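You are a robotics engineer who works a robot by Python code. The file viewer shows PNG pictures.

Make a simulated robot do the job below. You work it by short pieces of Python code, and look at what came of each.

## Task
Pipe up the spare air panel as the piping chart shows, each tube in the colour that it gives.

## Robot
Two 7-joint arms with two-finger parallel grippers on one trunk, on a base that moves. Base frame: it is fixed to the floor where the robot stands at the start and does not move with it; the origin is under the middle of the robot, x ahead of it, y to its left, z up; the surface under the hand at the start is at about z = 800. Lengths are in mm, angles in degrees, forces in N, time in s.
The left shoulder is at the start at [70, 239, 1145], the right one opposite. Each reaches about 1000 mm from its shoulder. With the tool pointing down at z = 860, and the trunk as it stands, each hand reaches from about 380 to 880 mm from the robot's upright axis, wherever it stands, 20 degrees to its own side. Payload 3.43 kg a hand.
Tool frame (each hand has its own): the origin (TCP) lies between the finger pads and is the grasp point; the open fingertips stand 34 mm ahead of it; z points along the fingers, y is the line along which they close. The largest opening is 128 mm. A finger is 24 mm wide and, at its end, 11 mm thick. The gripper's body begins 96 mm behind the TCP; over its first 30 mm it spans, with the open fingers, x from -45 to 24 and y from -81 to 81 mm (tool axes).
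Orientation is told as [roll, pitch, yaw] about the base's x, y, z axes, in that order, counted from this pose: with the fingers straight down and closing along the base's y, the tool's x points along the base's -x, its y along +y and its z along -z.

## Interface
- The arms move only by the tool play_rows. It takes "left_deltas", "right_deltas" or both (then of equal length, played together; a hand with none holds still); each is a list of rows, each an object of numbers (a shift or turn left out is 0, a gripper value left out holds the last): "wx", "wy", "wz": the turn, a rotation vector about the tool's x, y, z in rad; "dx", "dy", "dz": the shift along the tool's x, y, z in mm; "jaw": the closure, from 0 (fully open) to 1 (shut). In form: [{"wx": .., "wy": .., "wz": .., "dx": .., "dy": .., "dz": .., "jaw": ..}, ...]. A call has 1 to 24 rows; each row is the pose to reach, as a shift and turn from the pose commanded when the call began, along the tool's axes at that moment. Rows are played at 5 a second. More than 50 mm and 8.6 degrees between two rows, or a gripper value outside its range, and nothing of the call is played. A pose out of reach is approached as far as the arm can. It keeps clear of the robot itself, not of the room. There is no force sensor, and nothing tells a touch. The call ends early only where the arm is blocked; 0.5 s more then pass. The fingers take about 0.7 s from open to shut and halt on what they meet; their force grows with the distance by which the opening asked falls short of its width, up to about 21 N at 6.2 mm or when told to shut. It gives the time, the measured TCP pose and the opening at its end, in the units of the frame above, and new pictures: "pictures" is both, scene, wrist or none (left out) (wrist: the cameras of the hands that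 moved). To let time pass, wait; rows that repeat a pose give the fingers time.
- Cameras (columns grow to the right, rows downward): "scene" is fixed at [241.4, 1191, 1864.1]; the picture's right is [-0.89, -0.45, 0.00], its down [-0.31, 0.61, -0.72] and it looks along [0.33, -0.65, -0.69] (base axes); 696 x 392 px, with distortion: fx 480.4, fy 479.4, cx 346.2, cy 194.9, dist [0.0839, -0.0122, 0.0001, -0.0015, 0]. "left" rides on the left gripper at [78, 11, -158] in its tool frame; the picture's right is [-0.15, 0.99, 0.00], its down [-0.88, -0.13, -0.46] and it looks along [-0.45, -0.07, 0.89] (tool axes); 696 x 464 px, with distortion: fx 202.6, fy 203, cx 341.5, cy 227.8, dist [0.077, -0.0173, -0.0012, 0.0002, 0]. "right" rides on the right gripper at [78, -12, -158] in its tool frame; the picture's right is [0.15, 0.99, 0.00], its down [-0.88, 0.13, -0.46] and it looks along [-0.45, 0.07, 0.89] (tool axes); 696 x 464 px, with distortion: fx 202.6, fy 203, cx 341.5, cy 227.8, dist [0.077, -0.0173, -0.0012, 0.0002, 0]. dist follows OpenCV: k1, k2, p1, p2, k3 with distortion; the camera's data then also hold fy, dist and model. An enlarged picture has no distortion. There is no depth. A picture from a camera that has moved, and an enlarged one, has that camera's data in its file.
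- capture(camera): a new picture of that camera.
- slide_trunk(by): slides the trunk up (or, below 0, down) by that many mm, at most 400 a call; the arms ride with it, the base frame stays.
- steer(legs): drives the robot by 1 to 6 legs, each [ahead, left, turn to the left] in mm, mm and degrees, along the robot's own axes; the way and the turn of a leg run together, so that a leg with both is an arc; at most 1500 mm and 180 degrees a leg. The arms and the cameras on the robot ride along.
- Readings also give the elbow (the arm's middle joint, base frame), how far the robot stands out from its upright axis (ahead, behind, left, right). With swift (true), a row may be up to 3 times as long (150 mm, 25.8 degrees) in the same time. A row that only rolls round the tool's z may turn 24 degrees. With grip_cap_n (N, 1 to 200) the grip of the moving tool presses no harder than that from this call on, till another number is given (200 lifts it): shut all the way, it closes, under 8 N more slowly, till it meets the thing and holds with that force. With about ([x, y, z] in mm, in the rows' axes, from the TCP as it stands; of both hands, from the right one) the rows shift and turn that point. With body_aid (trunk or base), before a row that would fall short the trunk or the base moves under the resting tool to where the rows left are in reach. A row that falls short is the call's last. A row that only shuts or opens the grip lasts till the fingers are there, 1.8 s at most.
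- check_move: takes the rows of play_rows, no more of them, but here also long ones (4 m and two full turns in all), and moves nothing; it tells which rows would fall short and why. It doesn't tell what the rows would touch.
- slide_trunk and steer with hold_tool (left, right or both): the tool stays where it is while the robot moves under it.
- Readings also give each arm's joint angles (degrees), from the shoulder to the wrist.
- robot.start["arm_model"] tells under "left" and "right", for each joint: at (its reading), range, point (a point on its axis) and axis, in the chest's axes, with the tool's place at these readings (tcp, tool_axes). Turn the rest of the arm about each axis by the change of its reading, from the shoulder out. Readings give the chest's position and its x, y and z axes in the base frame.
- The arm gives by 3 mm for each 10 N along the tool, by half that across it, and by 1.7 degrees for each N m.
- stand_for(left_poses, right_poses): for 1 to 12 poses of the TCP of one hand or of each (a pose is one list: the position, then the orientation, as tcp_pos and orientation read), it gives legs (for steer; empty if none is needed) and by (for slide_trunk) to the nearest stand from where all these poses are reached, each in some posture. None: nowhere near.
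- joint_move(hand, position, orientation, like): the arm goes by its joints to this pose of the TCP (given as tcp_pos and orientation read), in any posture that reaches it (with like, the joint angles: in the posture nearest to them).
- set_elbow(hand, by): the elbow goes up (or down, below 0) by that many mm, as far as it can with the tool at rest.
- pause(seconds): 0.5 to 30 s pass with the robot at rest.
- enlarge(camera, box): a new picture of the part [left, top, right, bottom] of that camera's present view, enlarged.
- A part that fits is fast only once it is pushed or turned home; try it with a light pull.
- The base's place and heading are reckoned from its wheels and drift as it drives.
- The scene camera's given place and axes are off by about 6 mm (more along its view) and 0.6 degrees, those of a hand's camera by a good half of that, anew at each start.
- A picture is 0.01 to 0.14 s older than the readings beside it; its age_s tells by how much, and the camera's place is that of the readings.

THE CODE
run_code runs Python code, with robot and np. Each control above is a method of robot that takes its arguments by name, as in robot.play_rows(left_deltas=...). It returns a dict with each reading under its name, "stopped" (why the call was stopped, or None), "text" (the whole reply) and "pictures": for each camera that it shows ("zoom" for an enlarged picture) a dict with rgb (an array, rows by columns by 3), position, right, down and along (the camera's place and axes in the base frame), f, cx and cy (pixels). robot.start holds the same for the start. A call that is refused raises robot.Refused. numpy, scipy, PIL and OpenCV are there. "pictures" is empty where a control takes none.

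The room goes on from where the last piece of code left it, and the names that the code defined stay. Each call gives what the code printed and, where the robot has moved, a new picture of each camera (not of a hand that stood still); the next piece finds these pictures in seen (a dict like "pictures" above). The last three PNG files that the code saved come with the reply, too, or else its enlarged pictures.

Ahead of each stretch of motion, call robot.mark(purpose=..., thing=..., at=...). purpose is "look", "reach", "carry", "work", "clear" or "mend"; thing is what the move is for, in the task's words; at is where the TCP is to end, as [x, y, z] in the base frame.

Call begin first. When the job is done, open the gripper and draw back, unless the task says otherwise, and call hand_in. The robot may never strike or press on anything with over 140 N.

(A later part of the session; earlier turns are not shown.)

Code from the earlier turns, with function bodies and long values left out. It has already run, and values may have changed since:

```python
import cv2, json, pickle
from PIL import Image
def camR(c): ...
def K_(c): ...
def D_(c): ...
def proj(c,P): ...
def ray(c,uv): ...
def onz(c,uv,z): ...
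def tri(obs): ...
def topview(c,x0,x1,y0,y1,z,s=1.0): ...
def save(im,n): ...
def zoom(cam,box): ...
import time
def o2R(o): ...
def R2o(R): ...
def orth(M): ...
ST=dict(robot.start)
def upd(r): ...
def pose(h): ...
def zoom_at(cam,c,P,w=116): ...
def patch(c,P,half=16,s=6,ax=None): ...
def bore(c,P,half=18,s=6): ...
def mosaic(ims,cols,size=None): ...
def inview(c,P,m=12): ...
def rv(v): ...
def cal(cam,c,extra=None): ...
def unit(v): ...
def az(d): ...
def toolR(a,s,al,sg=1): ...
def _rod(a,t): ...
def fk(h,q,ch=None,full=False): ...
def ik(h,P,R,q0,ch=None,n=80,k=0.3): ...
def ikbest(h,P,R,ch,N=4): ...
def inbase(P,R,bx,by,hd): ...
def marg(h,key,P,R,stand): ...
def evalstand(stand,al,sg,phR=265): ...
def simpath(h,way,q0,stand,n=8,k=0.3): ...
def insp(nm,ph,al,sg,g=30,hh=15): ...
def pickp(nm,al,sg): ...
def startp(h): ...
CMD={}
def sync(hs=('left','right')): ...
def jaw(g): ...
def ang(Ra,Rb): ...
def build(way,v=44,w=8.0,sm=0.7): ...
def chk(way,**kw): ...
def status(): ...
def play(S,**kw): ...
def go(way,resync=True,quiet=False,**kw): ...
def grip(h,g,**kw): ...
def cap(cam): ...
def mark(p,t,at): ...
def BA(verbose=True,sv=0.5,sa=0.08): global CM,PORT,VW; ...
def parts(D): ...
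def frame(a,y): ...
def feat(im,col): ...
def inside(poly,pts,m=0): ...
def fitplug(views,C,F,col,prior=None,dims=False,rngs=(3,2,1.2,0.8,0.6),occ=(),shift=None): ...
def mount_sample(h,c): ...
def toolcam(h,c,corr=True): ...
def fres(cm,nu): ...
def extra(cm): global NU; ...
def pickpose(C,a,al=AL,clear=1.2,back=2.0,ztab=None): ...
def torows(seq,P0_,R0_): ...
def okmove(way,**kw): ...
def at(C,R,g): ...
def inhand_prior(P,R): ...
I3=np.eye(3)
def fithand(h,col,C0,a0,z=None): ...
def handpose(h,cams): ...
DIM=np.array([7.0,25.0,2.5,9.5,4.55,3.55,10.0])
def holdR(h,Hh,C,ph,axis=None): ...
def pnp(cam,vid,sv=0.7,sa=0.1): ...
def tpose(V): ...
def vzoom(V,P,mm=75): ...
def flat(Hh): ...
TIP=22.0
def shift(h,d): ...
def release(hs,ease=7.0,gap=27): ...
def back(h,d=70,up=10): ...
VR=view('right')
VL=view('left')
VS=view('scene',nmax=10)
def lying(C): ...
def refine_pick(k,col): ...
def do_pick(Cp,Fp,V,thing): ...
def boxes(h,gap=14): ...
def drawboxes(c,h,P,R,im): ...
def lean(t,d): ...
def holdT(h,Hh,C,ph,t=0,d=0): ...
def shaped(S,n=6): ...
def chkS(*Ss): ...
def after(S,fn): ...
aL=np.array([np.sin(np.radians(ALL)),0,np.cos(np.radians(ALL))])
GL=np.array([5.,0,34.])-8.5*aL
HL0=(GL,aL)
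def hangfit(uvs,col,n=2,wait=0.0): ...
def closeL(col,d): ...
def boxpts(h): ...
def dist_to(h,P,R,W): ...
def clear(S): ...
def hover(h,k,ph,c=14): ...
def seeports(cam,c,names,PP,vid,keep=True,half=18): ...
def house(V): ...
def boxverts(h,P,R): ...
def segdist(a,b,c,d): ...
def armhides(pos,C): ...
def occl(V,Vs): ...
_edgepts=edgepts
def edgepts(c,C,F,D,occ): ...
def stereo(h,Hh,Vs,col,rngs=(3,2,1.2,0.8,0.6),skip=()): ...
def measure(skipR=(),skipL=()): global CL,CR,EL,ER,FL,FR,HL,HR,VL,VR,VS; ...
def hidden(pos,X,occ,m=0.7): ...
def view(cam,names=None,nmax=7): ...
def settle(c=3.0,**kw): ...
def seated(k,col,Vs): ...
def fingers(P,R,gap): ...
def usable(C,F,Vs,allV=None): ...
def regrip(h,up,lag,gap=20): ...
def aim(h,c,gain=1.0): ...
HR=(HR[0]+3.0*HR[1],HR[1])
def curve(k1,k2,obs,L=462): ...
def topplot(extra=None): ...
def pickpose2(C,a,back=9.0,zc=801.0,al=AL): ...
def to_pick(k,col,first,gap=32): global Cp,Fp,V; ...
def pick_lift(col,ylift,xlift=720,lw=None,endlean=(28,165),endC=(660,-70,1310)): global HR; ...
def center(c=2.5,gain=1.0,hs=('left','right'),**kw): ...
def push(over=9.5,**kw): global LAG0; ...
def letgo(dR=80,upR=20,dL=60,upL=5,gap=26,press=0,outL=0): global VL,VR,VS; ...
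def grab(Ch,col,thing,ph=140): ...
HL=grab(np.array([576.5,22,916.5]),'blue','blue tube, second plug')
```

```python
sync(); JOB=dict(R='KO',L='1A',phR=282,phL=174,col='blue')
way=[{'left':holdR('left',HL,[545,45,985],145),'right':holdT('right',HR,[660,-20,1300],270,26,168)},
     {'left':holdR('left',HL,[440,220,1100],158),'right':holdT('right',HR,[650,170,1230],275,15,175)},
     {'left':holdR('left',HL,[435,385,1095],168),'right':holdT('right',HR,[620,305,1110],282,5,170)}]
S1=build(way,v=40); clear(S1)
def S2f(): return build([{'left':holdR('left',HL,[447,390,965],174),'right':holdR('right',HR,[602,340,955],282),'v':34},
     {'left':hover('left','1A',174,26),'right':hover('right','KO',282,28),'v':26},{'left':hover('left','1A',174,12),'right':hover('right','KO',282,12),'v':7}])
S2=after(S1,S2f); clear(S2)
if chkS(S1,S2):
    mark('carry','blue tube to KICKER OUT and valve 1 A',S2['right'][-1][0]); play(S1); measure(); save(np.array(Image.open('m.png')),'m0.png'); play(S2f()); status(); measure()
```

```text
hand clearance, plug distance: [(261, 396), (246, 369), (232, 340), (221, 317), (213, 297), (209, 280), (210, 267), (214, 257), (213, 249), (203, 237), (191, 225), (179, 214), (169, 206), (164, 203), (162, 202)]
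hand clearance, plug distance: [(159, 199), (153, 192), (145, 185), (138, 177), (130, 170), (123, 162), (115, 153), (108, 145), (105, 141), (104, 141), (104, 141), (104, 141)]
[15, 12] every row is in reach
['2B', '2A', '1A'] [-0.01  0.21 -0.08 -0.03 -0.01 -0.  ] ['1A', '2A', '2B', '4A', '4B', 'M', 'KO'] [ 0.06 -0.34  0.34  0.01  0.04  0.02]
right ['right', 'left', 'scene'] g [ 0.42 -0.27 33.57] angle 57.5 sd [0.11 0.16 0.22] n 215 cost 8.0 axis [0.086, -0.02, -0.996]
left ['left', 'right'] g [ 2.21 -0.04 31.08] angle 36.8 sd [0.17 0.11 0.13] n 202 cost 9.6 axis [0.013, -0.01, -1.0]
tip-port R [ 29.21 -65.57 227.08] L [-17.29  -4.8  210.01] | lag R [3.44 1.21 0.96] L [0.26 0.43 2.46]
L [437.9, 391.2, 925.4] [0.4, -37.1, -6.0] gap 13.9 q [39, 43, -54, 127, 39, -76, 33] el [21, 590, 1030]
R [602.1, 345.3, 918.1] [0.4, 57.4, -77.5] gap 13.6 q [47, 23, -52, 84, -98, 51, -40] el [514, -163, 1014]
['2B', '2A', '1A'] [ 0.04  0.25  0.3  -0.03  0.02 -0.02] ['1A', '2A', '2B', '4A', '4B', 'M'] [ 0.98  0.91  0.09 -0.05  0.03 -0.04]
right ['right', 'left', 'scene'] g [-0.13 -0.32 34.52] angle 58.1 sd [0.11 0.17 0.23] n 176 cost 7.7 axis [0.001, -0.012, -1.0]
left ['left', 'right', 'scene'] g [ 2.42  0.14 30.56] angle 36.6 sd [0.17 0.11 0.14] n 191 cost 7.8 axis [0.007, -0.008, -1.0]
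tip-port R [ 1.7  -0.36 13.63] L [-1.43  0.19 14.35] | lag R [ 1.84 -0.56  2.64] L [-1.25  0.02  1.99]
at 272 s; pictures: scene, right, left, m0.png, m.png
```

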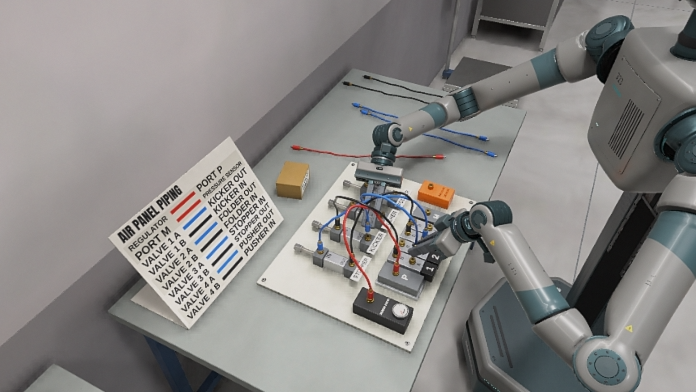

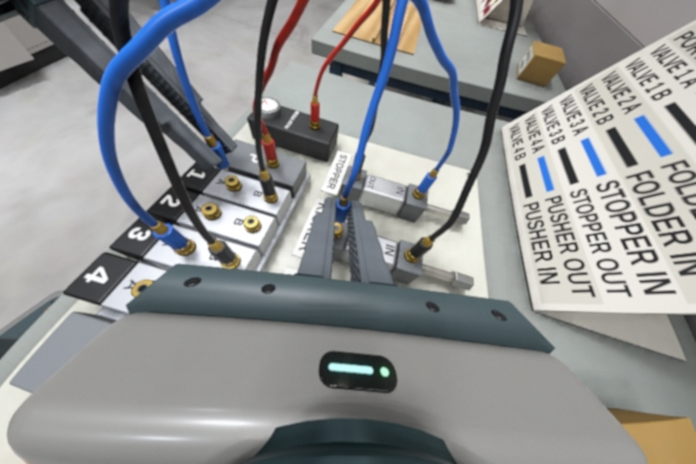

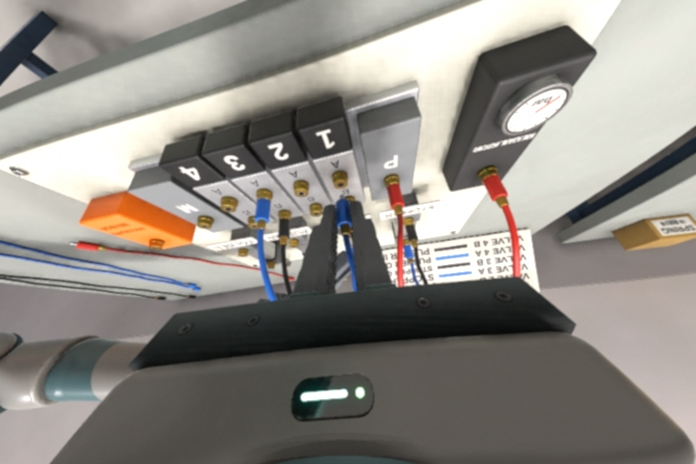

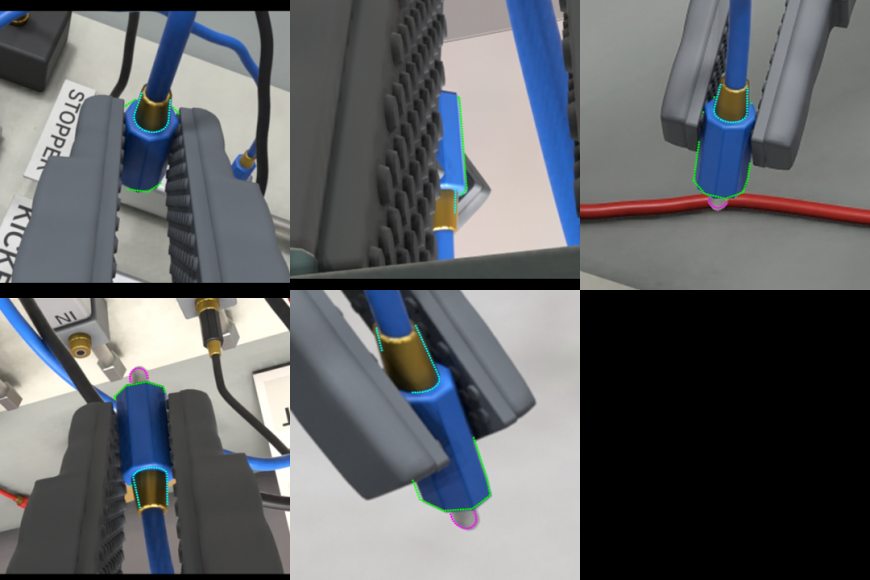

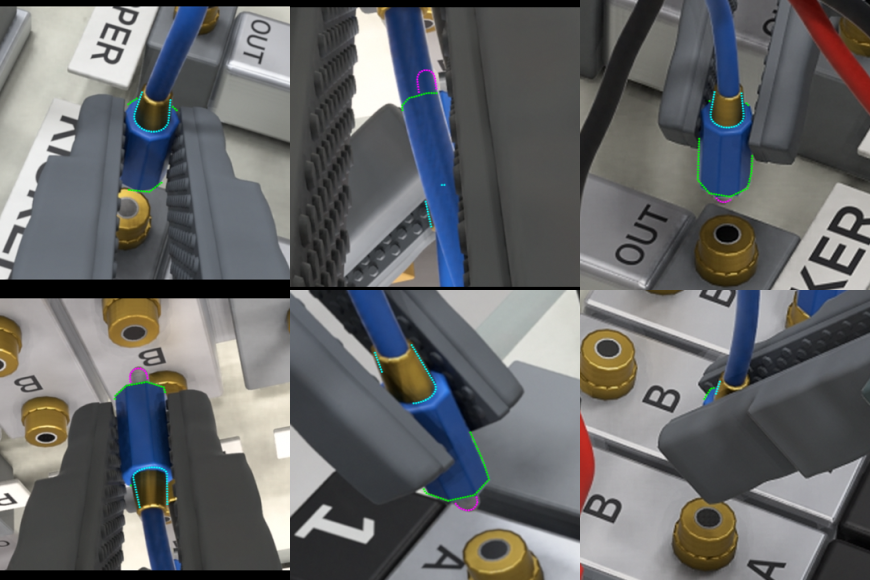

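```python
H1,CR,FR,I1=stereo('right',HR,[VR,VL,VS],'blue',skip=('left',)); HR=flat(H1); print(CR+TIP*FR[:,2]-PORT['KO'])
center(gain=0.85,skipR=('left',))
```

```text
right ['right', 'scene'] g [-0.16 -0.25 34.91] angle 57.7 sd [0.11 0.2  0.26] n 155 cost 6.7 axis [0.002, -0.006, -1.0]
[ 1.73  0.1  13.39]
['2B', '4A', '2A', '1A'] [ 0.67  0.67  0.08 -0.03  0.05 -0.05] ['1A', '2A', '4A', '4B', 'M'] [-0.42 -0.46 -0.18  0.03 -0.03 -0.02]
right ['right', 'scene'] g [-0.11 -0.2  34.95] angle 57.4 sd [0.12 0.2  0.26] n 162 cost 6.5 axis [0.001, 0.002, -1.0]
left ['left', 'right', 'scene'] g [ 2.46  0.13 30.39] angle 36.5 sd [0.18 0.1  0.14] n 184 cost 7.7 axis [0.007, -0.006, -1.0]
tip-port R [-0.24  0.64  1.77] L [ 0.09 -0.54  2.75] | lag R [ 1.35 -0.2   1.84] L [-0.74 -0.41  2.17]
at 273 s; pictures: scene, right, left, m.png
```

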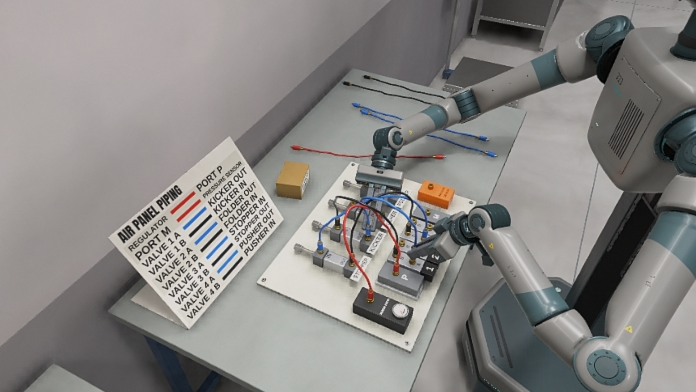

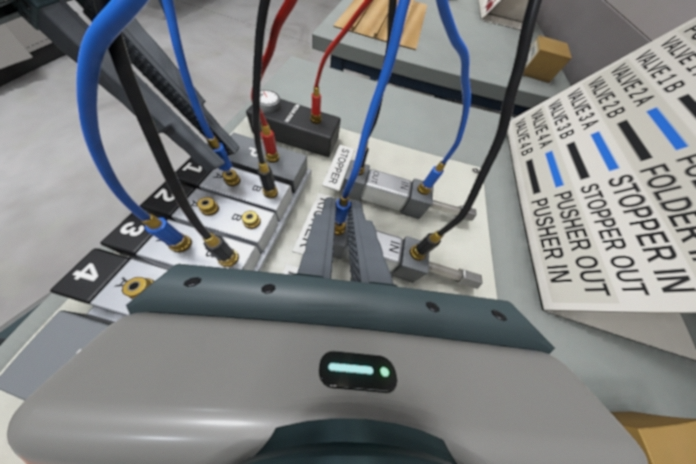

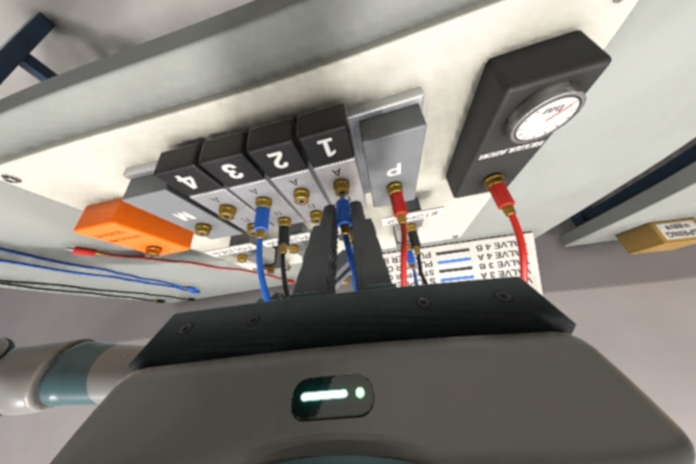

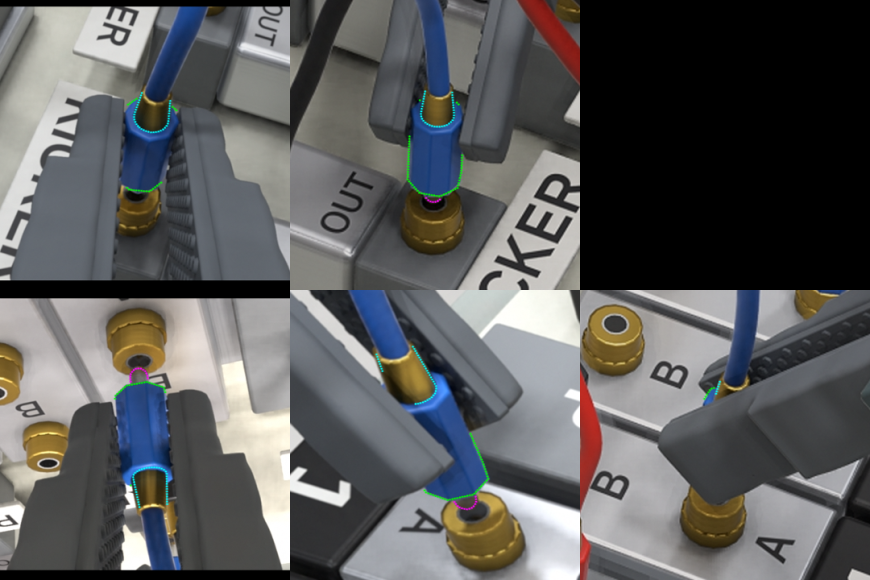

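```python
def push(over=10.5,**kw):
    global LAG0; LAG0={'right':(tpose(VR)[0]-CMD['right'][0])[2],'left':(tpose(VL)[0]-CMD['left'][0])[2]}
    E={'right':ER.copy(),'left':EL.copy()}; T=lambda dz:{h:shift(h,[-E[h][0]*.75,-E[h][1]*.75,dz(E[h][2])]) for h in E}
    a=dict(T(lambda z:-z*.4),n=1); m=dict(T(lambda z:-z-10.5),v=4); b=dict(T(lambda z:-z-9.3-over),v=4.5)
    mark('work','%s tube into its fittings'%JOB['col'],b['right'][0]+[0,0,over])
    if max(np.hypot(*e[:2]) for e in E.values())>0.5:
        go([a,m],resync=False,quiet=True,sm=0.3); measure(**kw)
        if max(ER[2],EL[2])>-1.8: print('NOT ENTERED',ER,EL); return
        go([b],resync=False,quiet=True,sm=0.3)
    else: go([a,b],resync=False,quiet=True,sm=0.3)
    measure(**kw); print('FACE GAP R %.2f L %.2f'%(ER[2]+9.5,EL[2]+9.5),ST['right_finger_gap'],ST['left_finger_gap'],'net lag %.1f %.1f'%((tpose(VR)[0]-CMD['right'][0])[2]-LAG0['right'],(tpose(VL)[0]-CMD['left'][0])[2]-LAG0['left']))
push(skipR=('left',))
```

```text
['2B', '4A', '2A'] [ 0.05  0.29  0.09 -0.03  0.01 -0.04] ['2A', '4A', 'M'] [-0.06 -0.54  0.15  0.02  0.03 -0.09]
right ['right', 'scene'] g [-0.02 -0.11 34.4 ] angle 57.0 sd [0.1  0.2  0.26] n 155 cost 5.9 axis [0.005, 0.021, -1.0]
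left ['left', 'right', 'scene'] g [ 2.48  0.08 30.84] angle 36.1 sd [0.18 0.1  0.14] n 187 cost 8.7 axis [0.024, -0.014, -1.0]
tip-port R [ 0.02 -0.34 -4.05] L [ 0.21 -0.32 -5.18] | lag R [ 1.19 -0.94  7.59] L [-1.49 -0.44  7.66]
['2B', '4A', '2A'] [ 1.14  0.59 -0.09 -0.04  0.07 -0.06] ['2A', '4A', 'M'] [-0.55 -0.08  0.28 -0.01  0.03 -0.13]
right ['right', 'scene'] g [-0.05 -0.18 34.88] angle 56.7 sd [0.11 0.2  0.26] n 165 cost 6.4 axis [-0.0, 0.032, -0.999]
left ['left', 'right', 'scene'] g [ 2.56  0.11 30.43] angle 36.2 sd [0.18 0.1  0.14] n 172 cost 9.7 axis [0.031, -0.015, -0.999]
tip-port R [-0.12  0.29 -9.17] L [ 0.32 -0.25 -9.47] | lag R [ 1.26 -1.06 11.85] L [-1.39 -0.31 12.27]
FACE GAP R 0.33 L 0.03 13.6 13.9 net lag 10.0 10.1
at 275 s; pictures: scene, right, left, m.png
```

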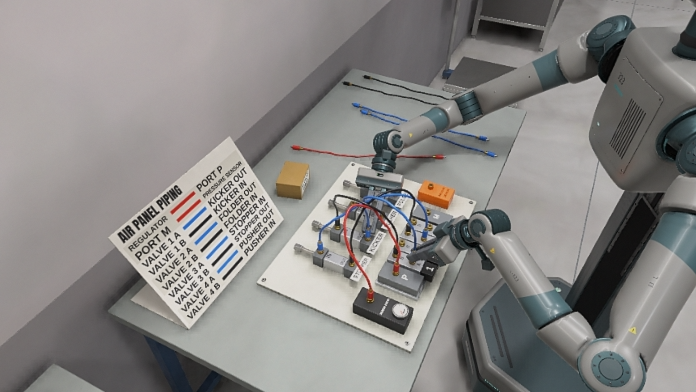

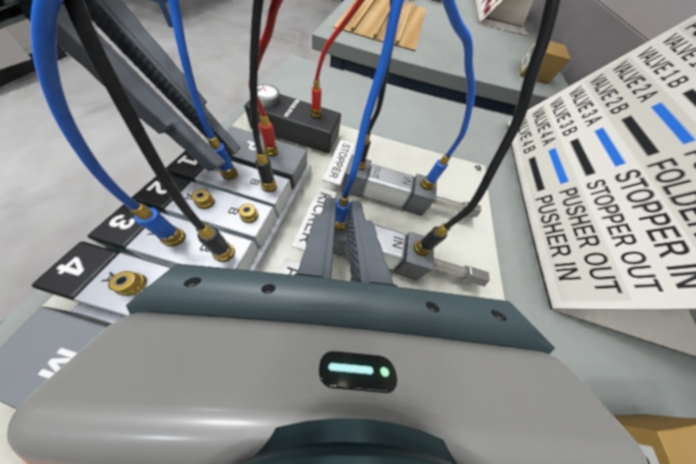

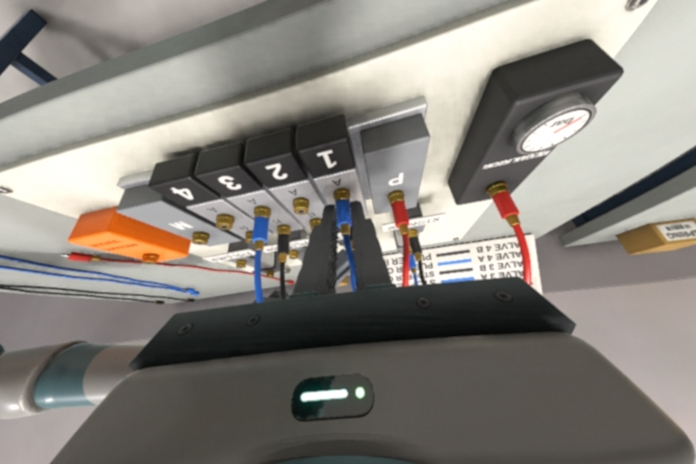

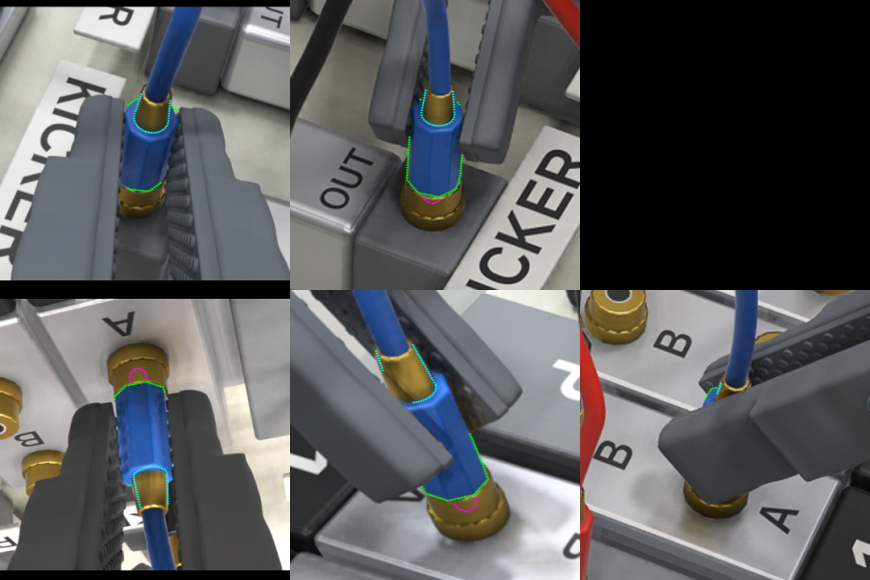

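```python
letgo(upR=20,dR=90,dL=60,upL=5,outL=8)
```

```text
L [396.2, 394.2, 953.0] [0.2, -36.9, -6.0] gap 25.7 q [38, 47, -52, 134, 41, -79, 35] el [-5, 605, 1047]
R [618.6, 270.8, 959.7] [0.3, 57.5, -77.8] gap 26.7 q [46, 33, -49, 93, -94, 54, -38] el [525, -235, 1032]
['4B', '4A', '2B'] ['2A', '4A', '4B', 'M']
KO ['right', 'left', 'scene'] face-port [ 0.06 -0.06 -0.04] tilt 1.1 n 366 cost 15.3
1A ['left', 'right', 'scene'] face-port [-0.04  0.01  0.15] tilt 1.1 n 446 cost 15.4
at 278 s; pictures: scene, right, left, m.png
```

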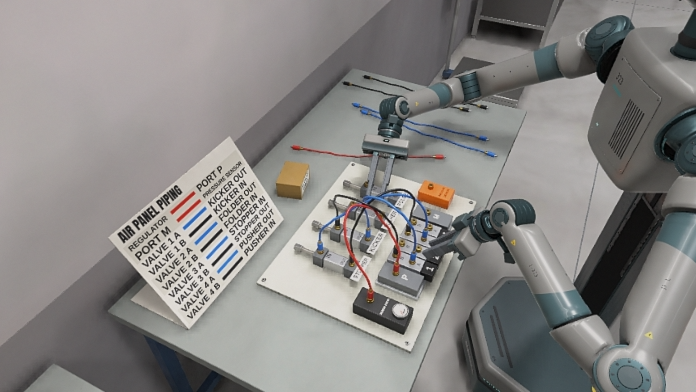

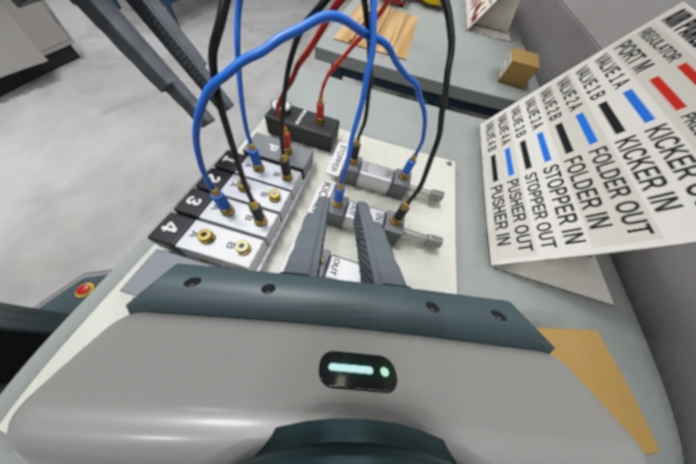

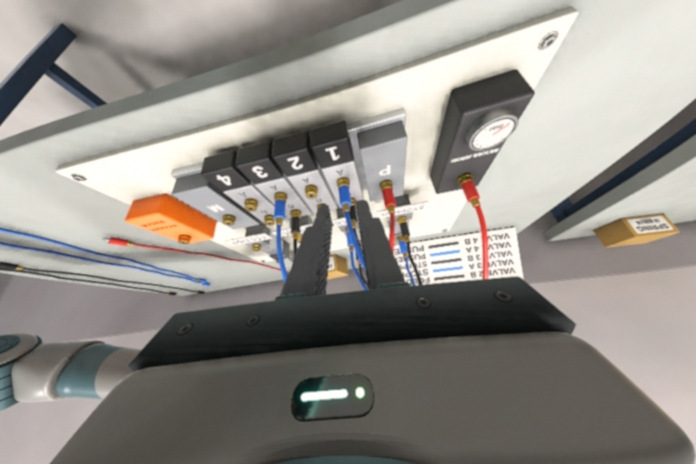

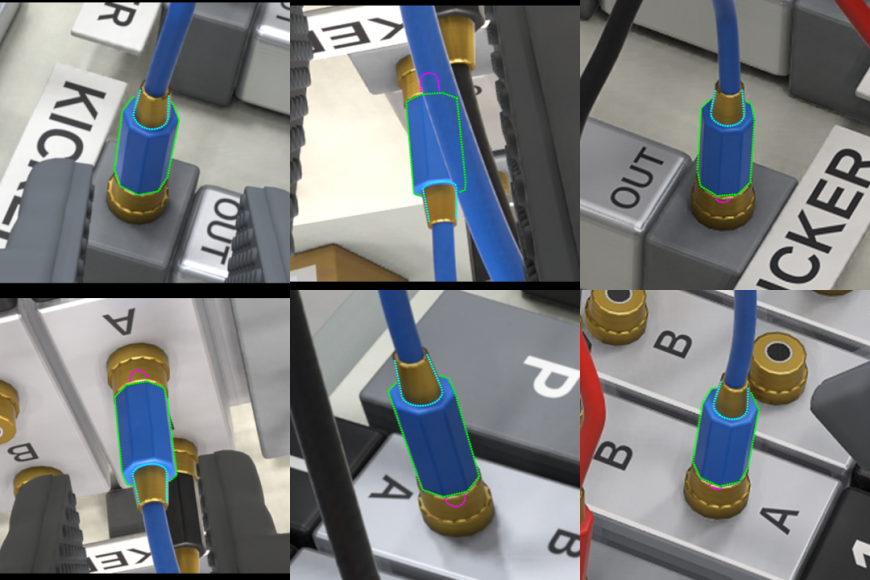

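```python
to_pick('k3','black',[10,-110,35])
```

```text
23 rows; every row is in reach
22 rows t 283.3 {'right': ([1.8, -2.0, -1.0], np.float64(0.21))}
L [396.4, 394.4, 951.4] [0.2, -36.8, -6.1] gap 25.7 q [38, 47, -52, 134, 41, -79, 35] el [-7, 602, 1046]
R [607.7, -448.3, 872.1] [-0.2, -35.0, -175.4] gap 31.7 q [33, 79, -54, 73, -85, 102, 14] el [433, -514, 1201]
k3 moved [ 0.57 -0.16  0.09] az 184.0 n 129 cost 9.2 cam-tcp [-1.91 -1.43  1.01]
at 283 s; pictures: scene, right, m.png
```

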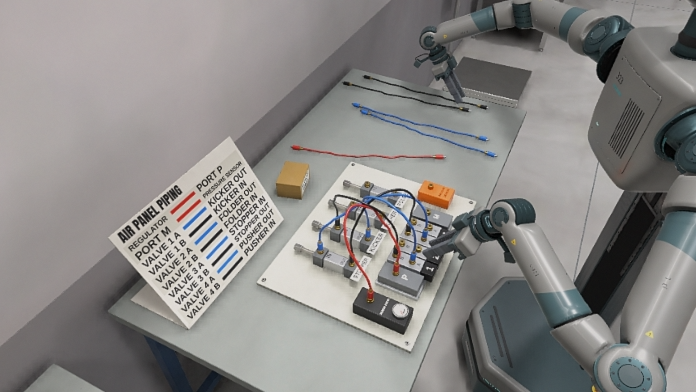

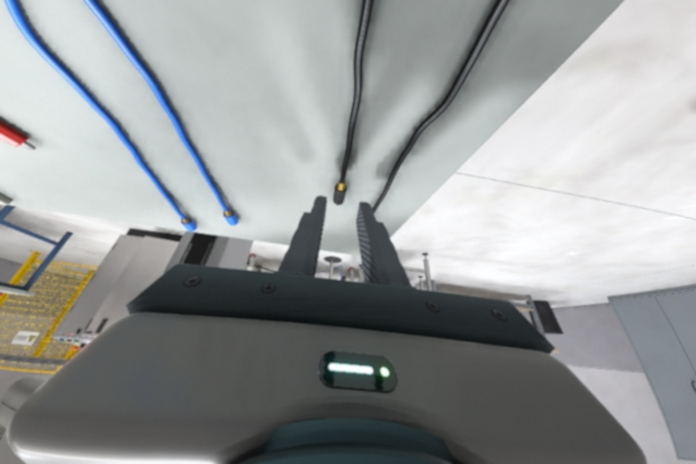

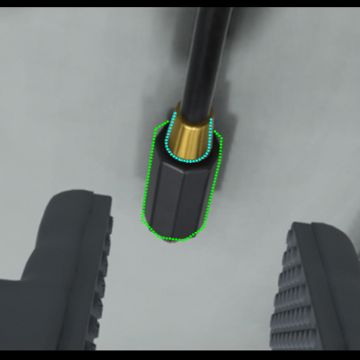

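```python
LW=[holdR('left',HL0,[408,235,975],168),holdR('left',HL0,[422,185,980],158),holdR('left',HL0,[436,155,980],150),holdR('left',HL0,[465,112,978],143)]
pick_lift('black',-428,lw=LW)
```

```text
5 rows t 284.6 {'right': ([2.5, 0.9, -0.3], np.float64(0.31))}
right gap 13.7
expected in tool [-0.55  0.1  35.  ] pose [ 584.38 -448.41  835.52] [  -0.22  -35.13 -176.23]
[20, 15] every row is in reach
L [480.4, 83.7, 1000.4] [-0.2, -38.0, -39.6] gap 55.8 q [52, 10, -66, 123, 45, -87, 26] el [234, 448, 1028]
R [646.7, -92.6, 1330.5] [37.8, 42.1, -60.3] gap 13.7 q [56, 76, -14, 118, -74, 77, -35] el [462, -490, 1241]
at 294 s; pictures: scene, right, left
```

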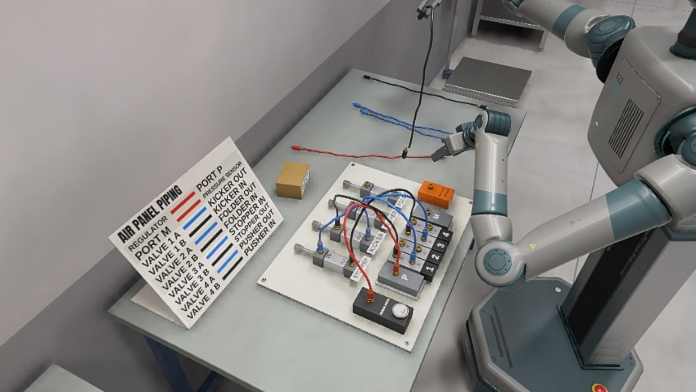

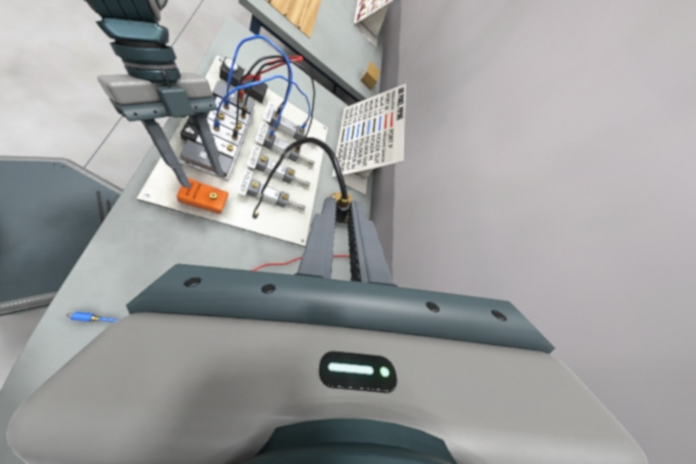

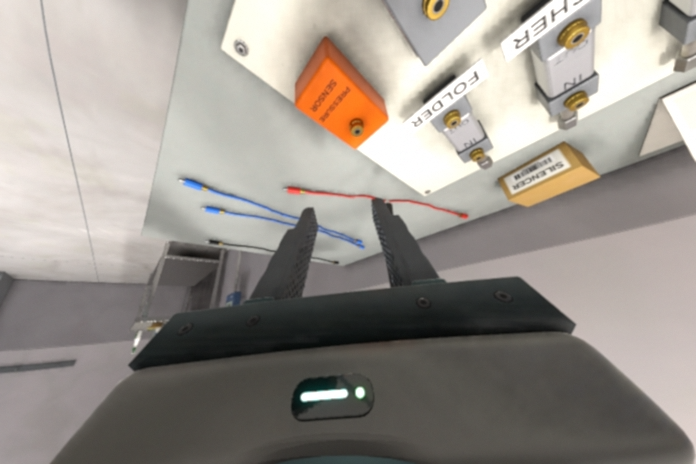

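```python
upd(robot.pause(seconds=6)); a=cap('scene')['rgb'][110:200,370:460]; b=cap('right')['rgb'][170:260,200:290]; c_=cap('left')['rgb'][170:260,320:410]
save(mosaic([cv2.resize(x,None,fx=4,fy=4,interpolation=cv2.INTER_CUBIC) for x in(a,b,c_)],3),'m.png')
```

```text
at 302 s; pictures: scene, m.png
```

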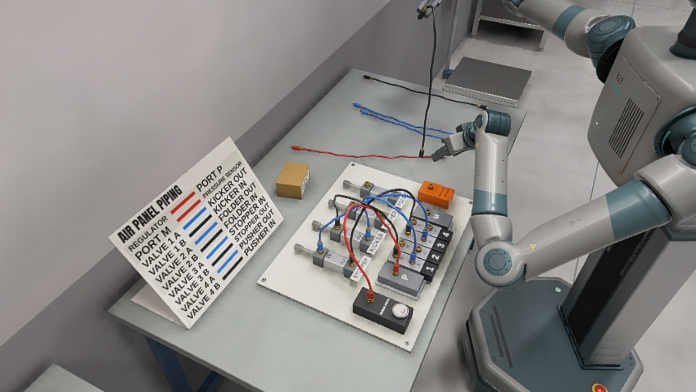

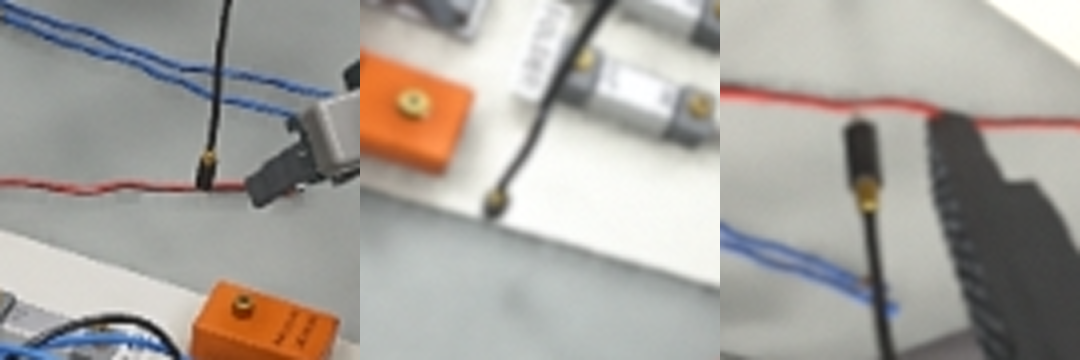

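```python
Cs=hangfit({'scene':(421.5,153),'right':(234,221),'left':(356,207)},'black',n=3)
```

```text
rough [577.82  20.84 914.62] [2.3, 0.3, 2.3]
[578.56  18.68 913.46] [0.7, 0.6, 1.0] fit [578.59  20.13 915.63] [ 0.02  0.02 -1.  ] sh [ 0.76 -0.18 -0.28  0.59  0.43  0.1 ]
[578.88  18.49 913.15] [0.7, 0.7, 1.1] fit [578.92  19.99 915.41] [ 0.02  0.02 -1.  ] sh [ 0.74 -0.16 -0.3   0.63  0.43  0.04]
[579.19  18.45 912.96] [0.7, 0.7, 1.1] fit [579.21  19.96 915.25] [ 0.02  0.02 -1.  ] sh [ 0.73 -0.12 -0.27  0.66  0.42 -0.  ]
at 310 s; pictures: m.png
```

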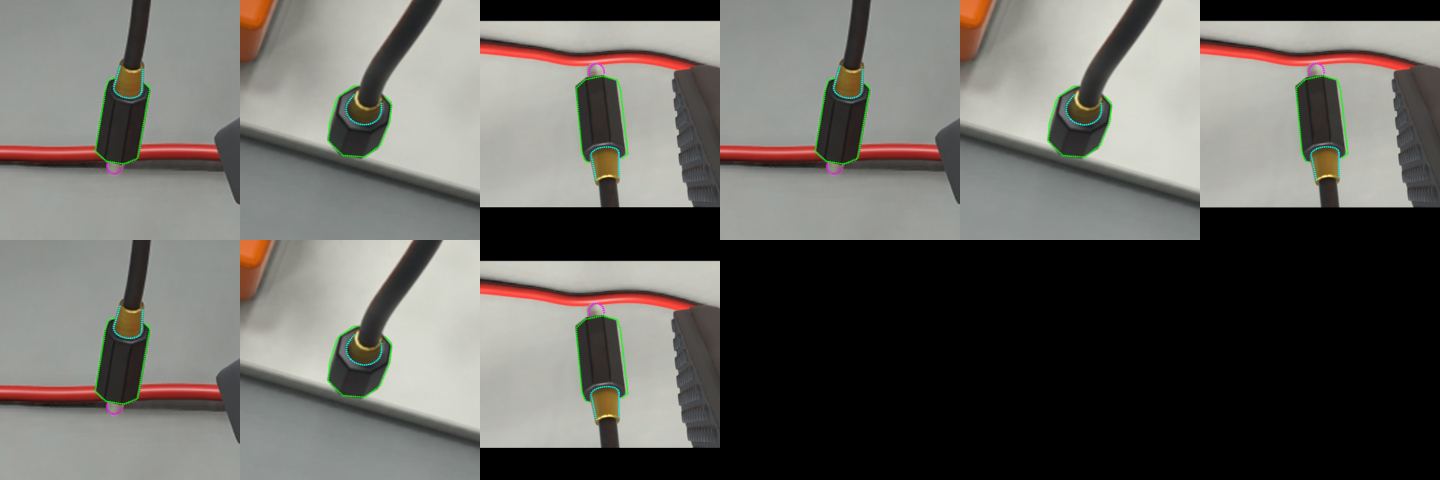

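```python
HL=grab(np.array([578.5,20.3,915.2]),'black','black tube, second plug'); save(np.array(Image.open('m.png')),'m0.png')
if HL is not None:
    sync(); JOB=dict(R='UI',L='4B',phR=272,phL=182,col='black')
    way=[{'left':holdR('left',HL,[555,50,965],146),'right':holdT('right',HR,[668,-25,1280],270,26,168)},
     {'left':holdR('left',HL,[495,205,960],175),'right':holdT('right',HR,[692,200,1030],271,8,180)},
     {'left':hover('left','4B',182,30),'right':hover('right','UI',272,34),'v':32},{'left':hover('left','4B',182,12),'right':hover('right','UI',272,12),'v':8}]
    S=build(way,v=40); clear(S)
    if chkS(S):
        mark('carry','black tube to PUSHER IN and valve 4 B',S['right'][-1][0]); play(S); status(); measure()
```

```text
6 rows; every row is in reach
6 rows t 314.2 {'left': ([-1.4, -1.6, 0.6], np.float64(0.42))}
expected along 2.5 across 2.8; seen along 2.8, across 2.7, y 1.8 152
gap 14.0
left [ 3.15  0.19 27.48] 38.1 along 2.2 across 2.6
hand clearance, plug distance: [(260, 394), (244, 361), (227, 329), (213, 304), (200, 282), (191, 262), (181, 244), (168, 229), (159, 218), (154, 211), (152, 206), (147, 201), (143, 195), (140, 191), (138, 188), (138, 187), (137, 187), (137, 187), (137, 187)]
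[19] every row is in reach
L [490.5, 256.1, 920.8] [-0.4, -38.4, 2.6] gap 14.0 q [41, 21, -63, 124, 21, -92, 49] el [140, 488, 975]
R [695.0, 245.1, 916.2] [-0.1, 57.2, -88.1] gap 13.6 q [41, 30, -41, 84, -98, 54, -42] el [504, -230, 1008]
['UO', '4B', 'M', '2B', '2A'] [ 0.14  0.67 -0.01  0.02  0.02 -0.07] ['4A', '2A', 'M', '4B', '2B', 'PS', 'FO'] [ 0.01 -0.5   0.01  0.01  0.01 -0.03]
right ['right', 'scene'] g [-1.31  0.09 36.04] angle 53.4 sd [0.17 0.21 0.31] n 124 cost 4.1 axis [-0.0, 0.066, -0.998]
left ['left', 'right', 'scene'] g [ 2.89  0.01 28.41] angle 36.3 sd [0.16 0.12 0.12] n 214 cost 8.2 axis [0.036, -0.028, -0.999]
tip-port R [ 2.62  1.95 10.28] L [ 1.21  0.33 10.26] | lag R [ 2.54 -0.02 -0.63] L [-0.44  1.15 -1.24]
at 322 s; pictures: scene, right, left, m0.png, m.png
```

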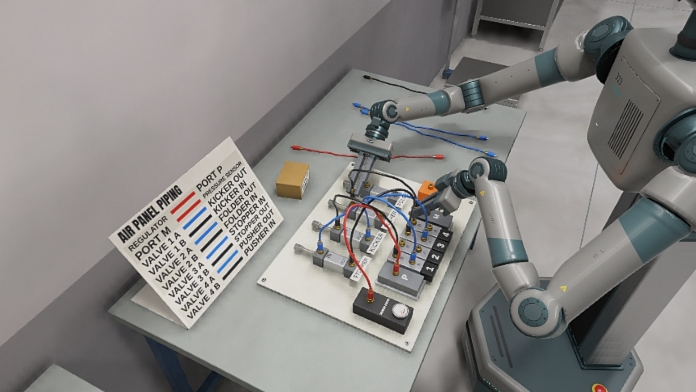

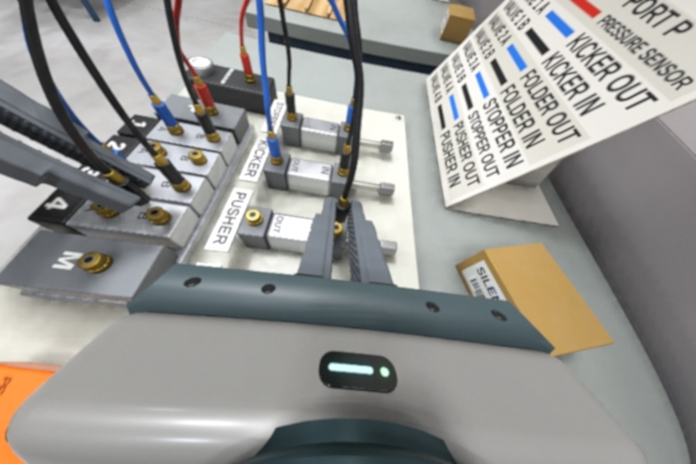

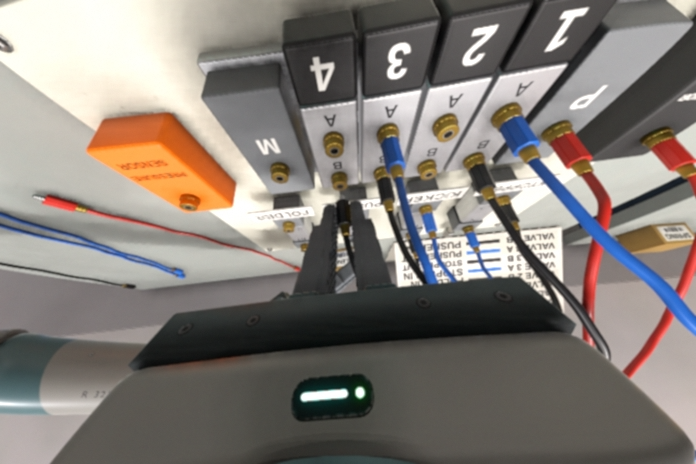

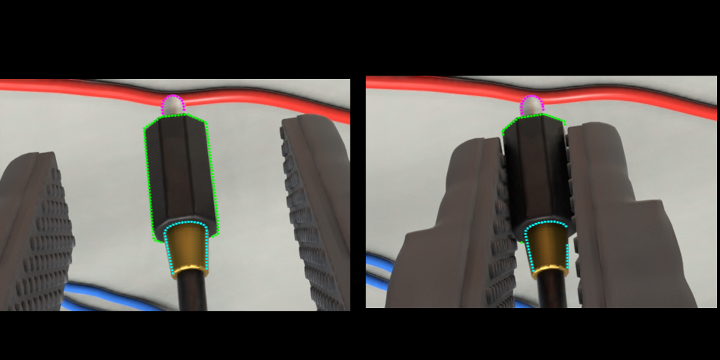

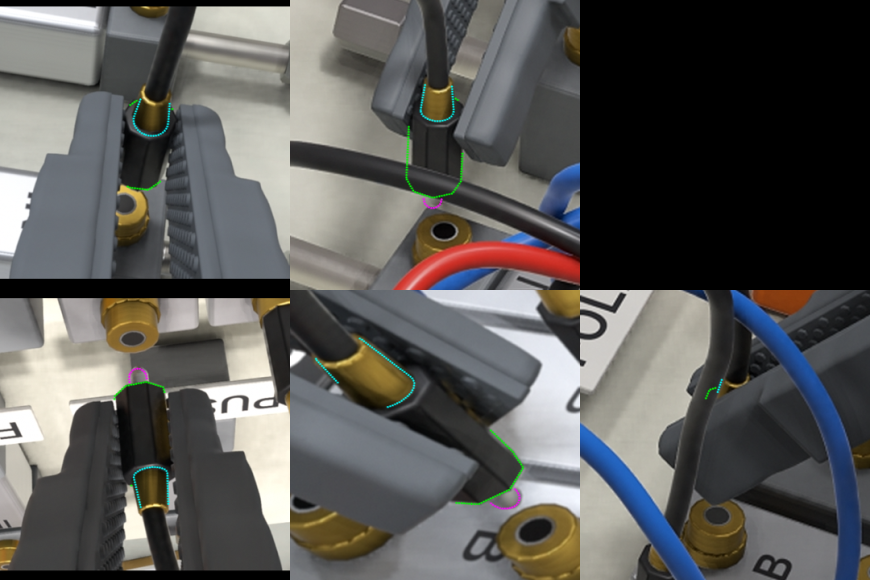

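```python
def closeup(Vs,C,F,mm=60,size=460):
    ims=[]
    for V in Vs:
        z=vzoom(V,C,mm); E,sc,U,H=_edgepts(z,C,F,DIM,()); cen=proj(z,C+5*F[:,2])[0]; k_=size/(mm*sc)
        A=np.array([[k_,0,size/2-k_*cen[0]],[0,k_,size/2-k_*cen[1]]]); im=cv2.warpAffine(np.clip(255*(z['rgb']/255.)**0.75,0,255).astype(np.uint8),A,(size,size),flags=cv2.INTER_CUBIC)
        for k,ia,ib,t,p,n in E:
            for q in (p@A[:,:2].T+A[:,2])[::2]: cv2.circle(im,(int(q[0]*16),int(q[1]*16)),12,{'body':(0,255,0),'fer':(0,255,255),'pin':(255,0,255)}[k],-1,cv2.LINE_AA,4)
        ims.append(im)
    return ims
save(mosaic(closeup([VR,VS,VL],CR,FR),3),'m.png')
```

```text
at 322 s; pictures: m.png
```

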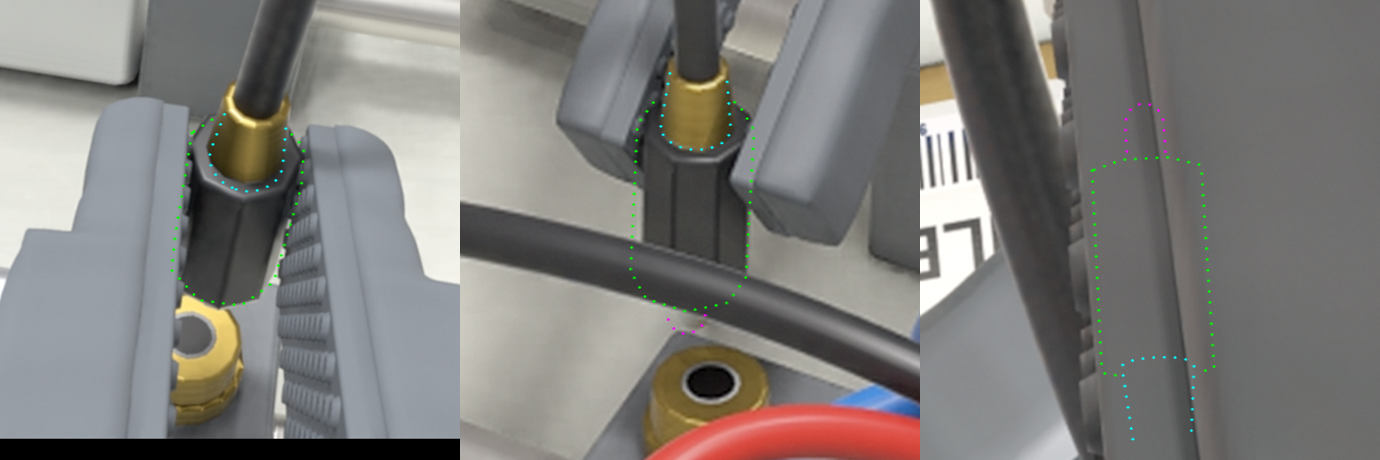

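```python
center(c=3.0,gain=0.85,skipL=('scene',))
```

```text
['UO', '4B', 'M', '2B', '2A'] [-0.33  0.2   0.09 -0.08  0.01 -0.01] ['4A', '2A', 'M', '4B', '2B', 'PS', 'FO'] [-0.32  0.04 -0.37 -0.07 -0.02 -0.13]
right ['right', 'scene'] g [-0.74 -0.03 35.87] angle 56.0 sd [0.15 0.19 0.29] n 143 cost 6.5 axis [0.004, -0.046, -0.999]
left ['left', 'right'] g [ 2.86  0.06 28.39] angle 36.7 sd [0.16 0.12 0.13] n 194 cost 6.5 axis [-0.004, -0.019, -1.0]
tip-port R [ 0.5  -1.81  4.85] L [ 0.35 -0.21  2.92] | lag R [ 2.76 -1.32  0.63] L [-0.25  1.26 -1.39]
at 324 s; pictures: scene, right, left, m.png
```

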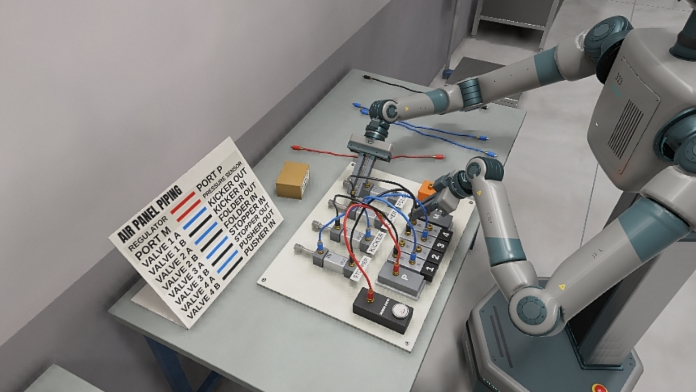

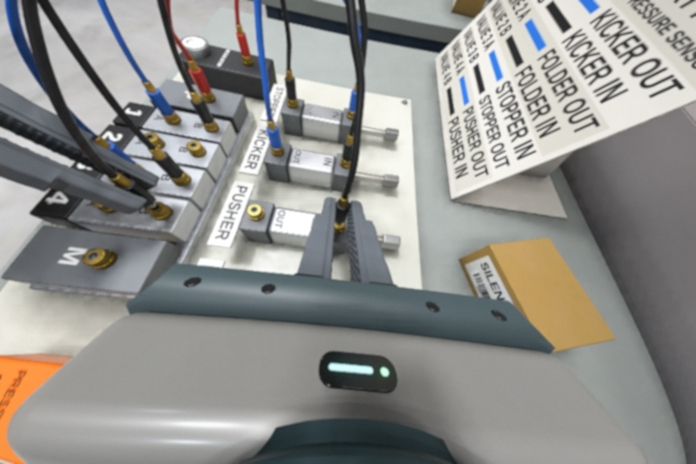

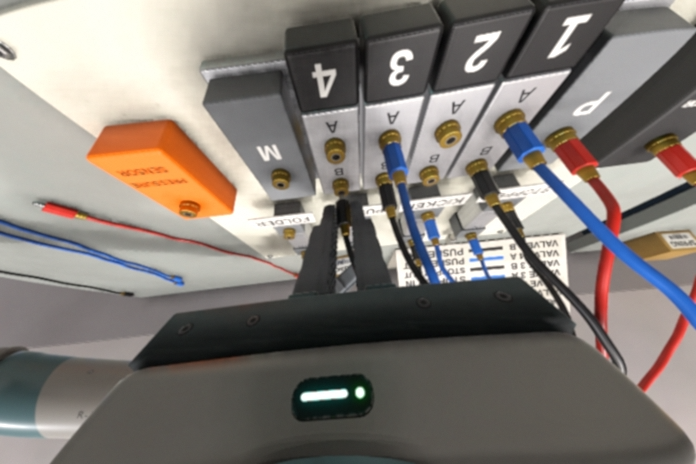

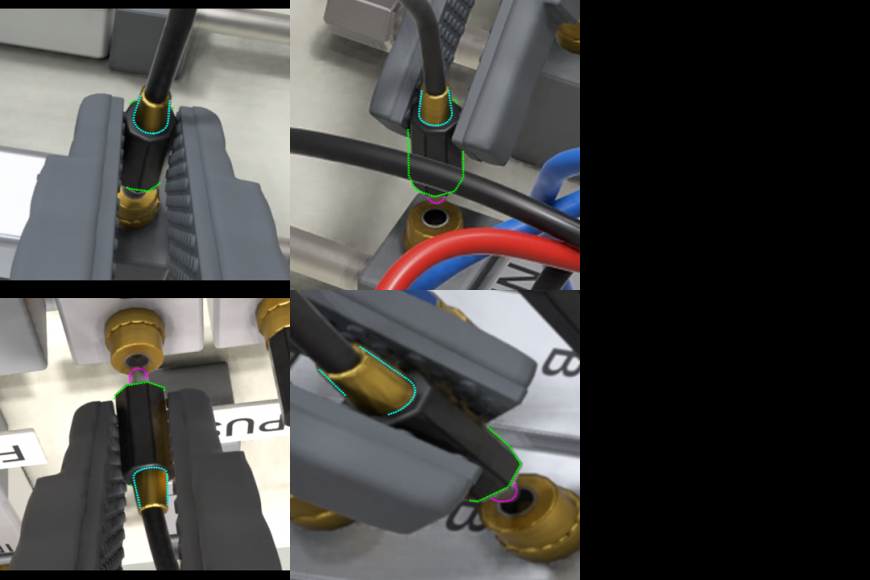

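```python
H1,CR,FR,I1=stereo('right',HR,[VR,VL,VS],'black',rngs=(1.5,1,.8,.6,.5)); HR=flat(H1); ER=CR+TIP*FR[:,2]-PORT['UI']; print(ER)
save(mosaic(closeup([VR,VS,VL],CR,FR),3),'m.png')
```

```text
right ['right', 'scene'] g [-0.75 -0.02 35.93] angle 56.1 sd [0.15 0.19 0.29] n 143 cost 5.9 axis [0.003, -0.048, -0.999]
[ 0.5  -1.81  4.81]
at 324 s; pictures: m.png
```

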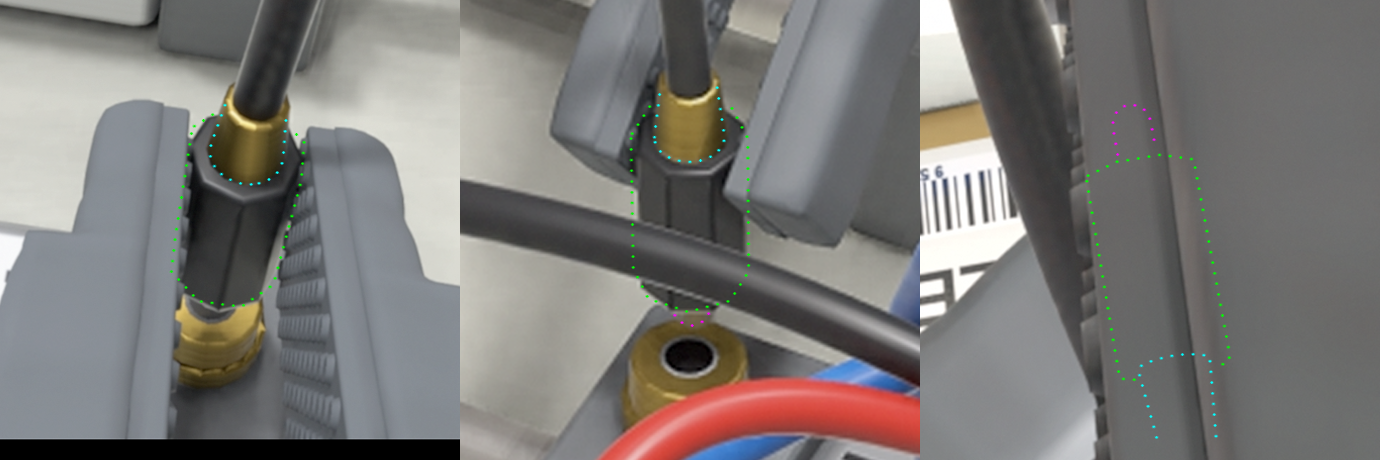

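```python
center(c=2.0,gain=0.85,hs=('right',),skipL=('scene',))
```

```text
['UO', '4B', 'M', '2B', '2A'] [-0.3   0.82 -0.61 -0.06 -0.01 -0.01] ['4A', '2A', 'M', '4B', '2B', 'PS', 'FO'] [-0.46 -0.03 -0.46 -0.08 -0.02 -0.13]
right ['right', 'scene'] g [-0.65 -0.17 35.41] angle 56.7 sd [0.15 0.2  0.28] n 143 cost 5.2 axis [0.002, -0.015, -1.0]
left ['left', 'right'] g [ 2.87  0.05 28.43] angle 36.7 sd [0.15 0.11 0.13] n 194 cost 5.6 axis [-0.004, -0.022, -1.0]
tip-port R [-0.01 -1.09  1.59] L [ 0.22 -0.46  2.83] | lag R [ 2.75 -1.32 -0.02] L [-0.38  1.11 -1.44]
at 325 s; pictures: scene, right, m.png
```

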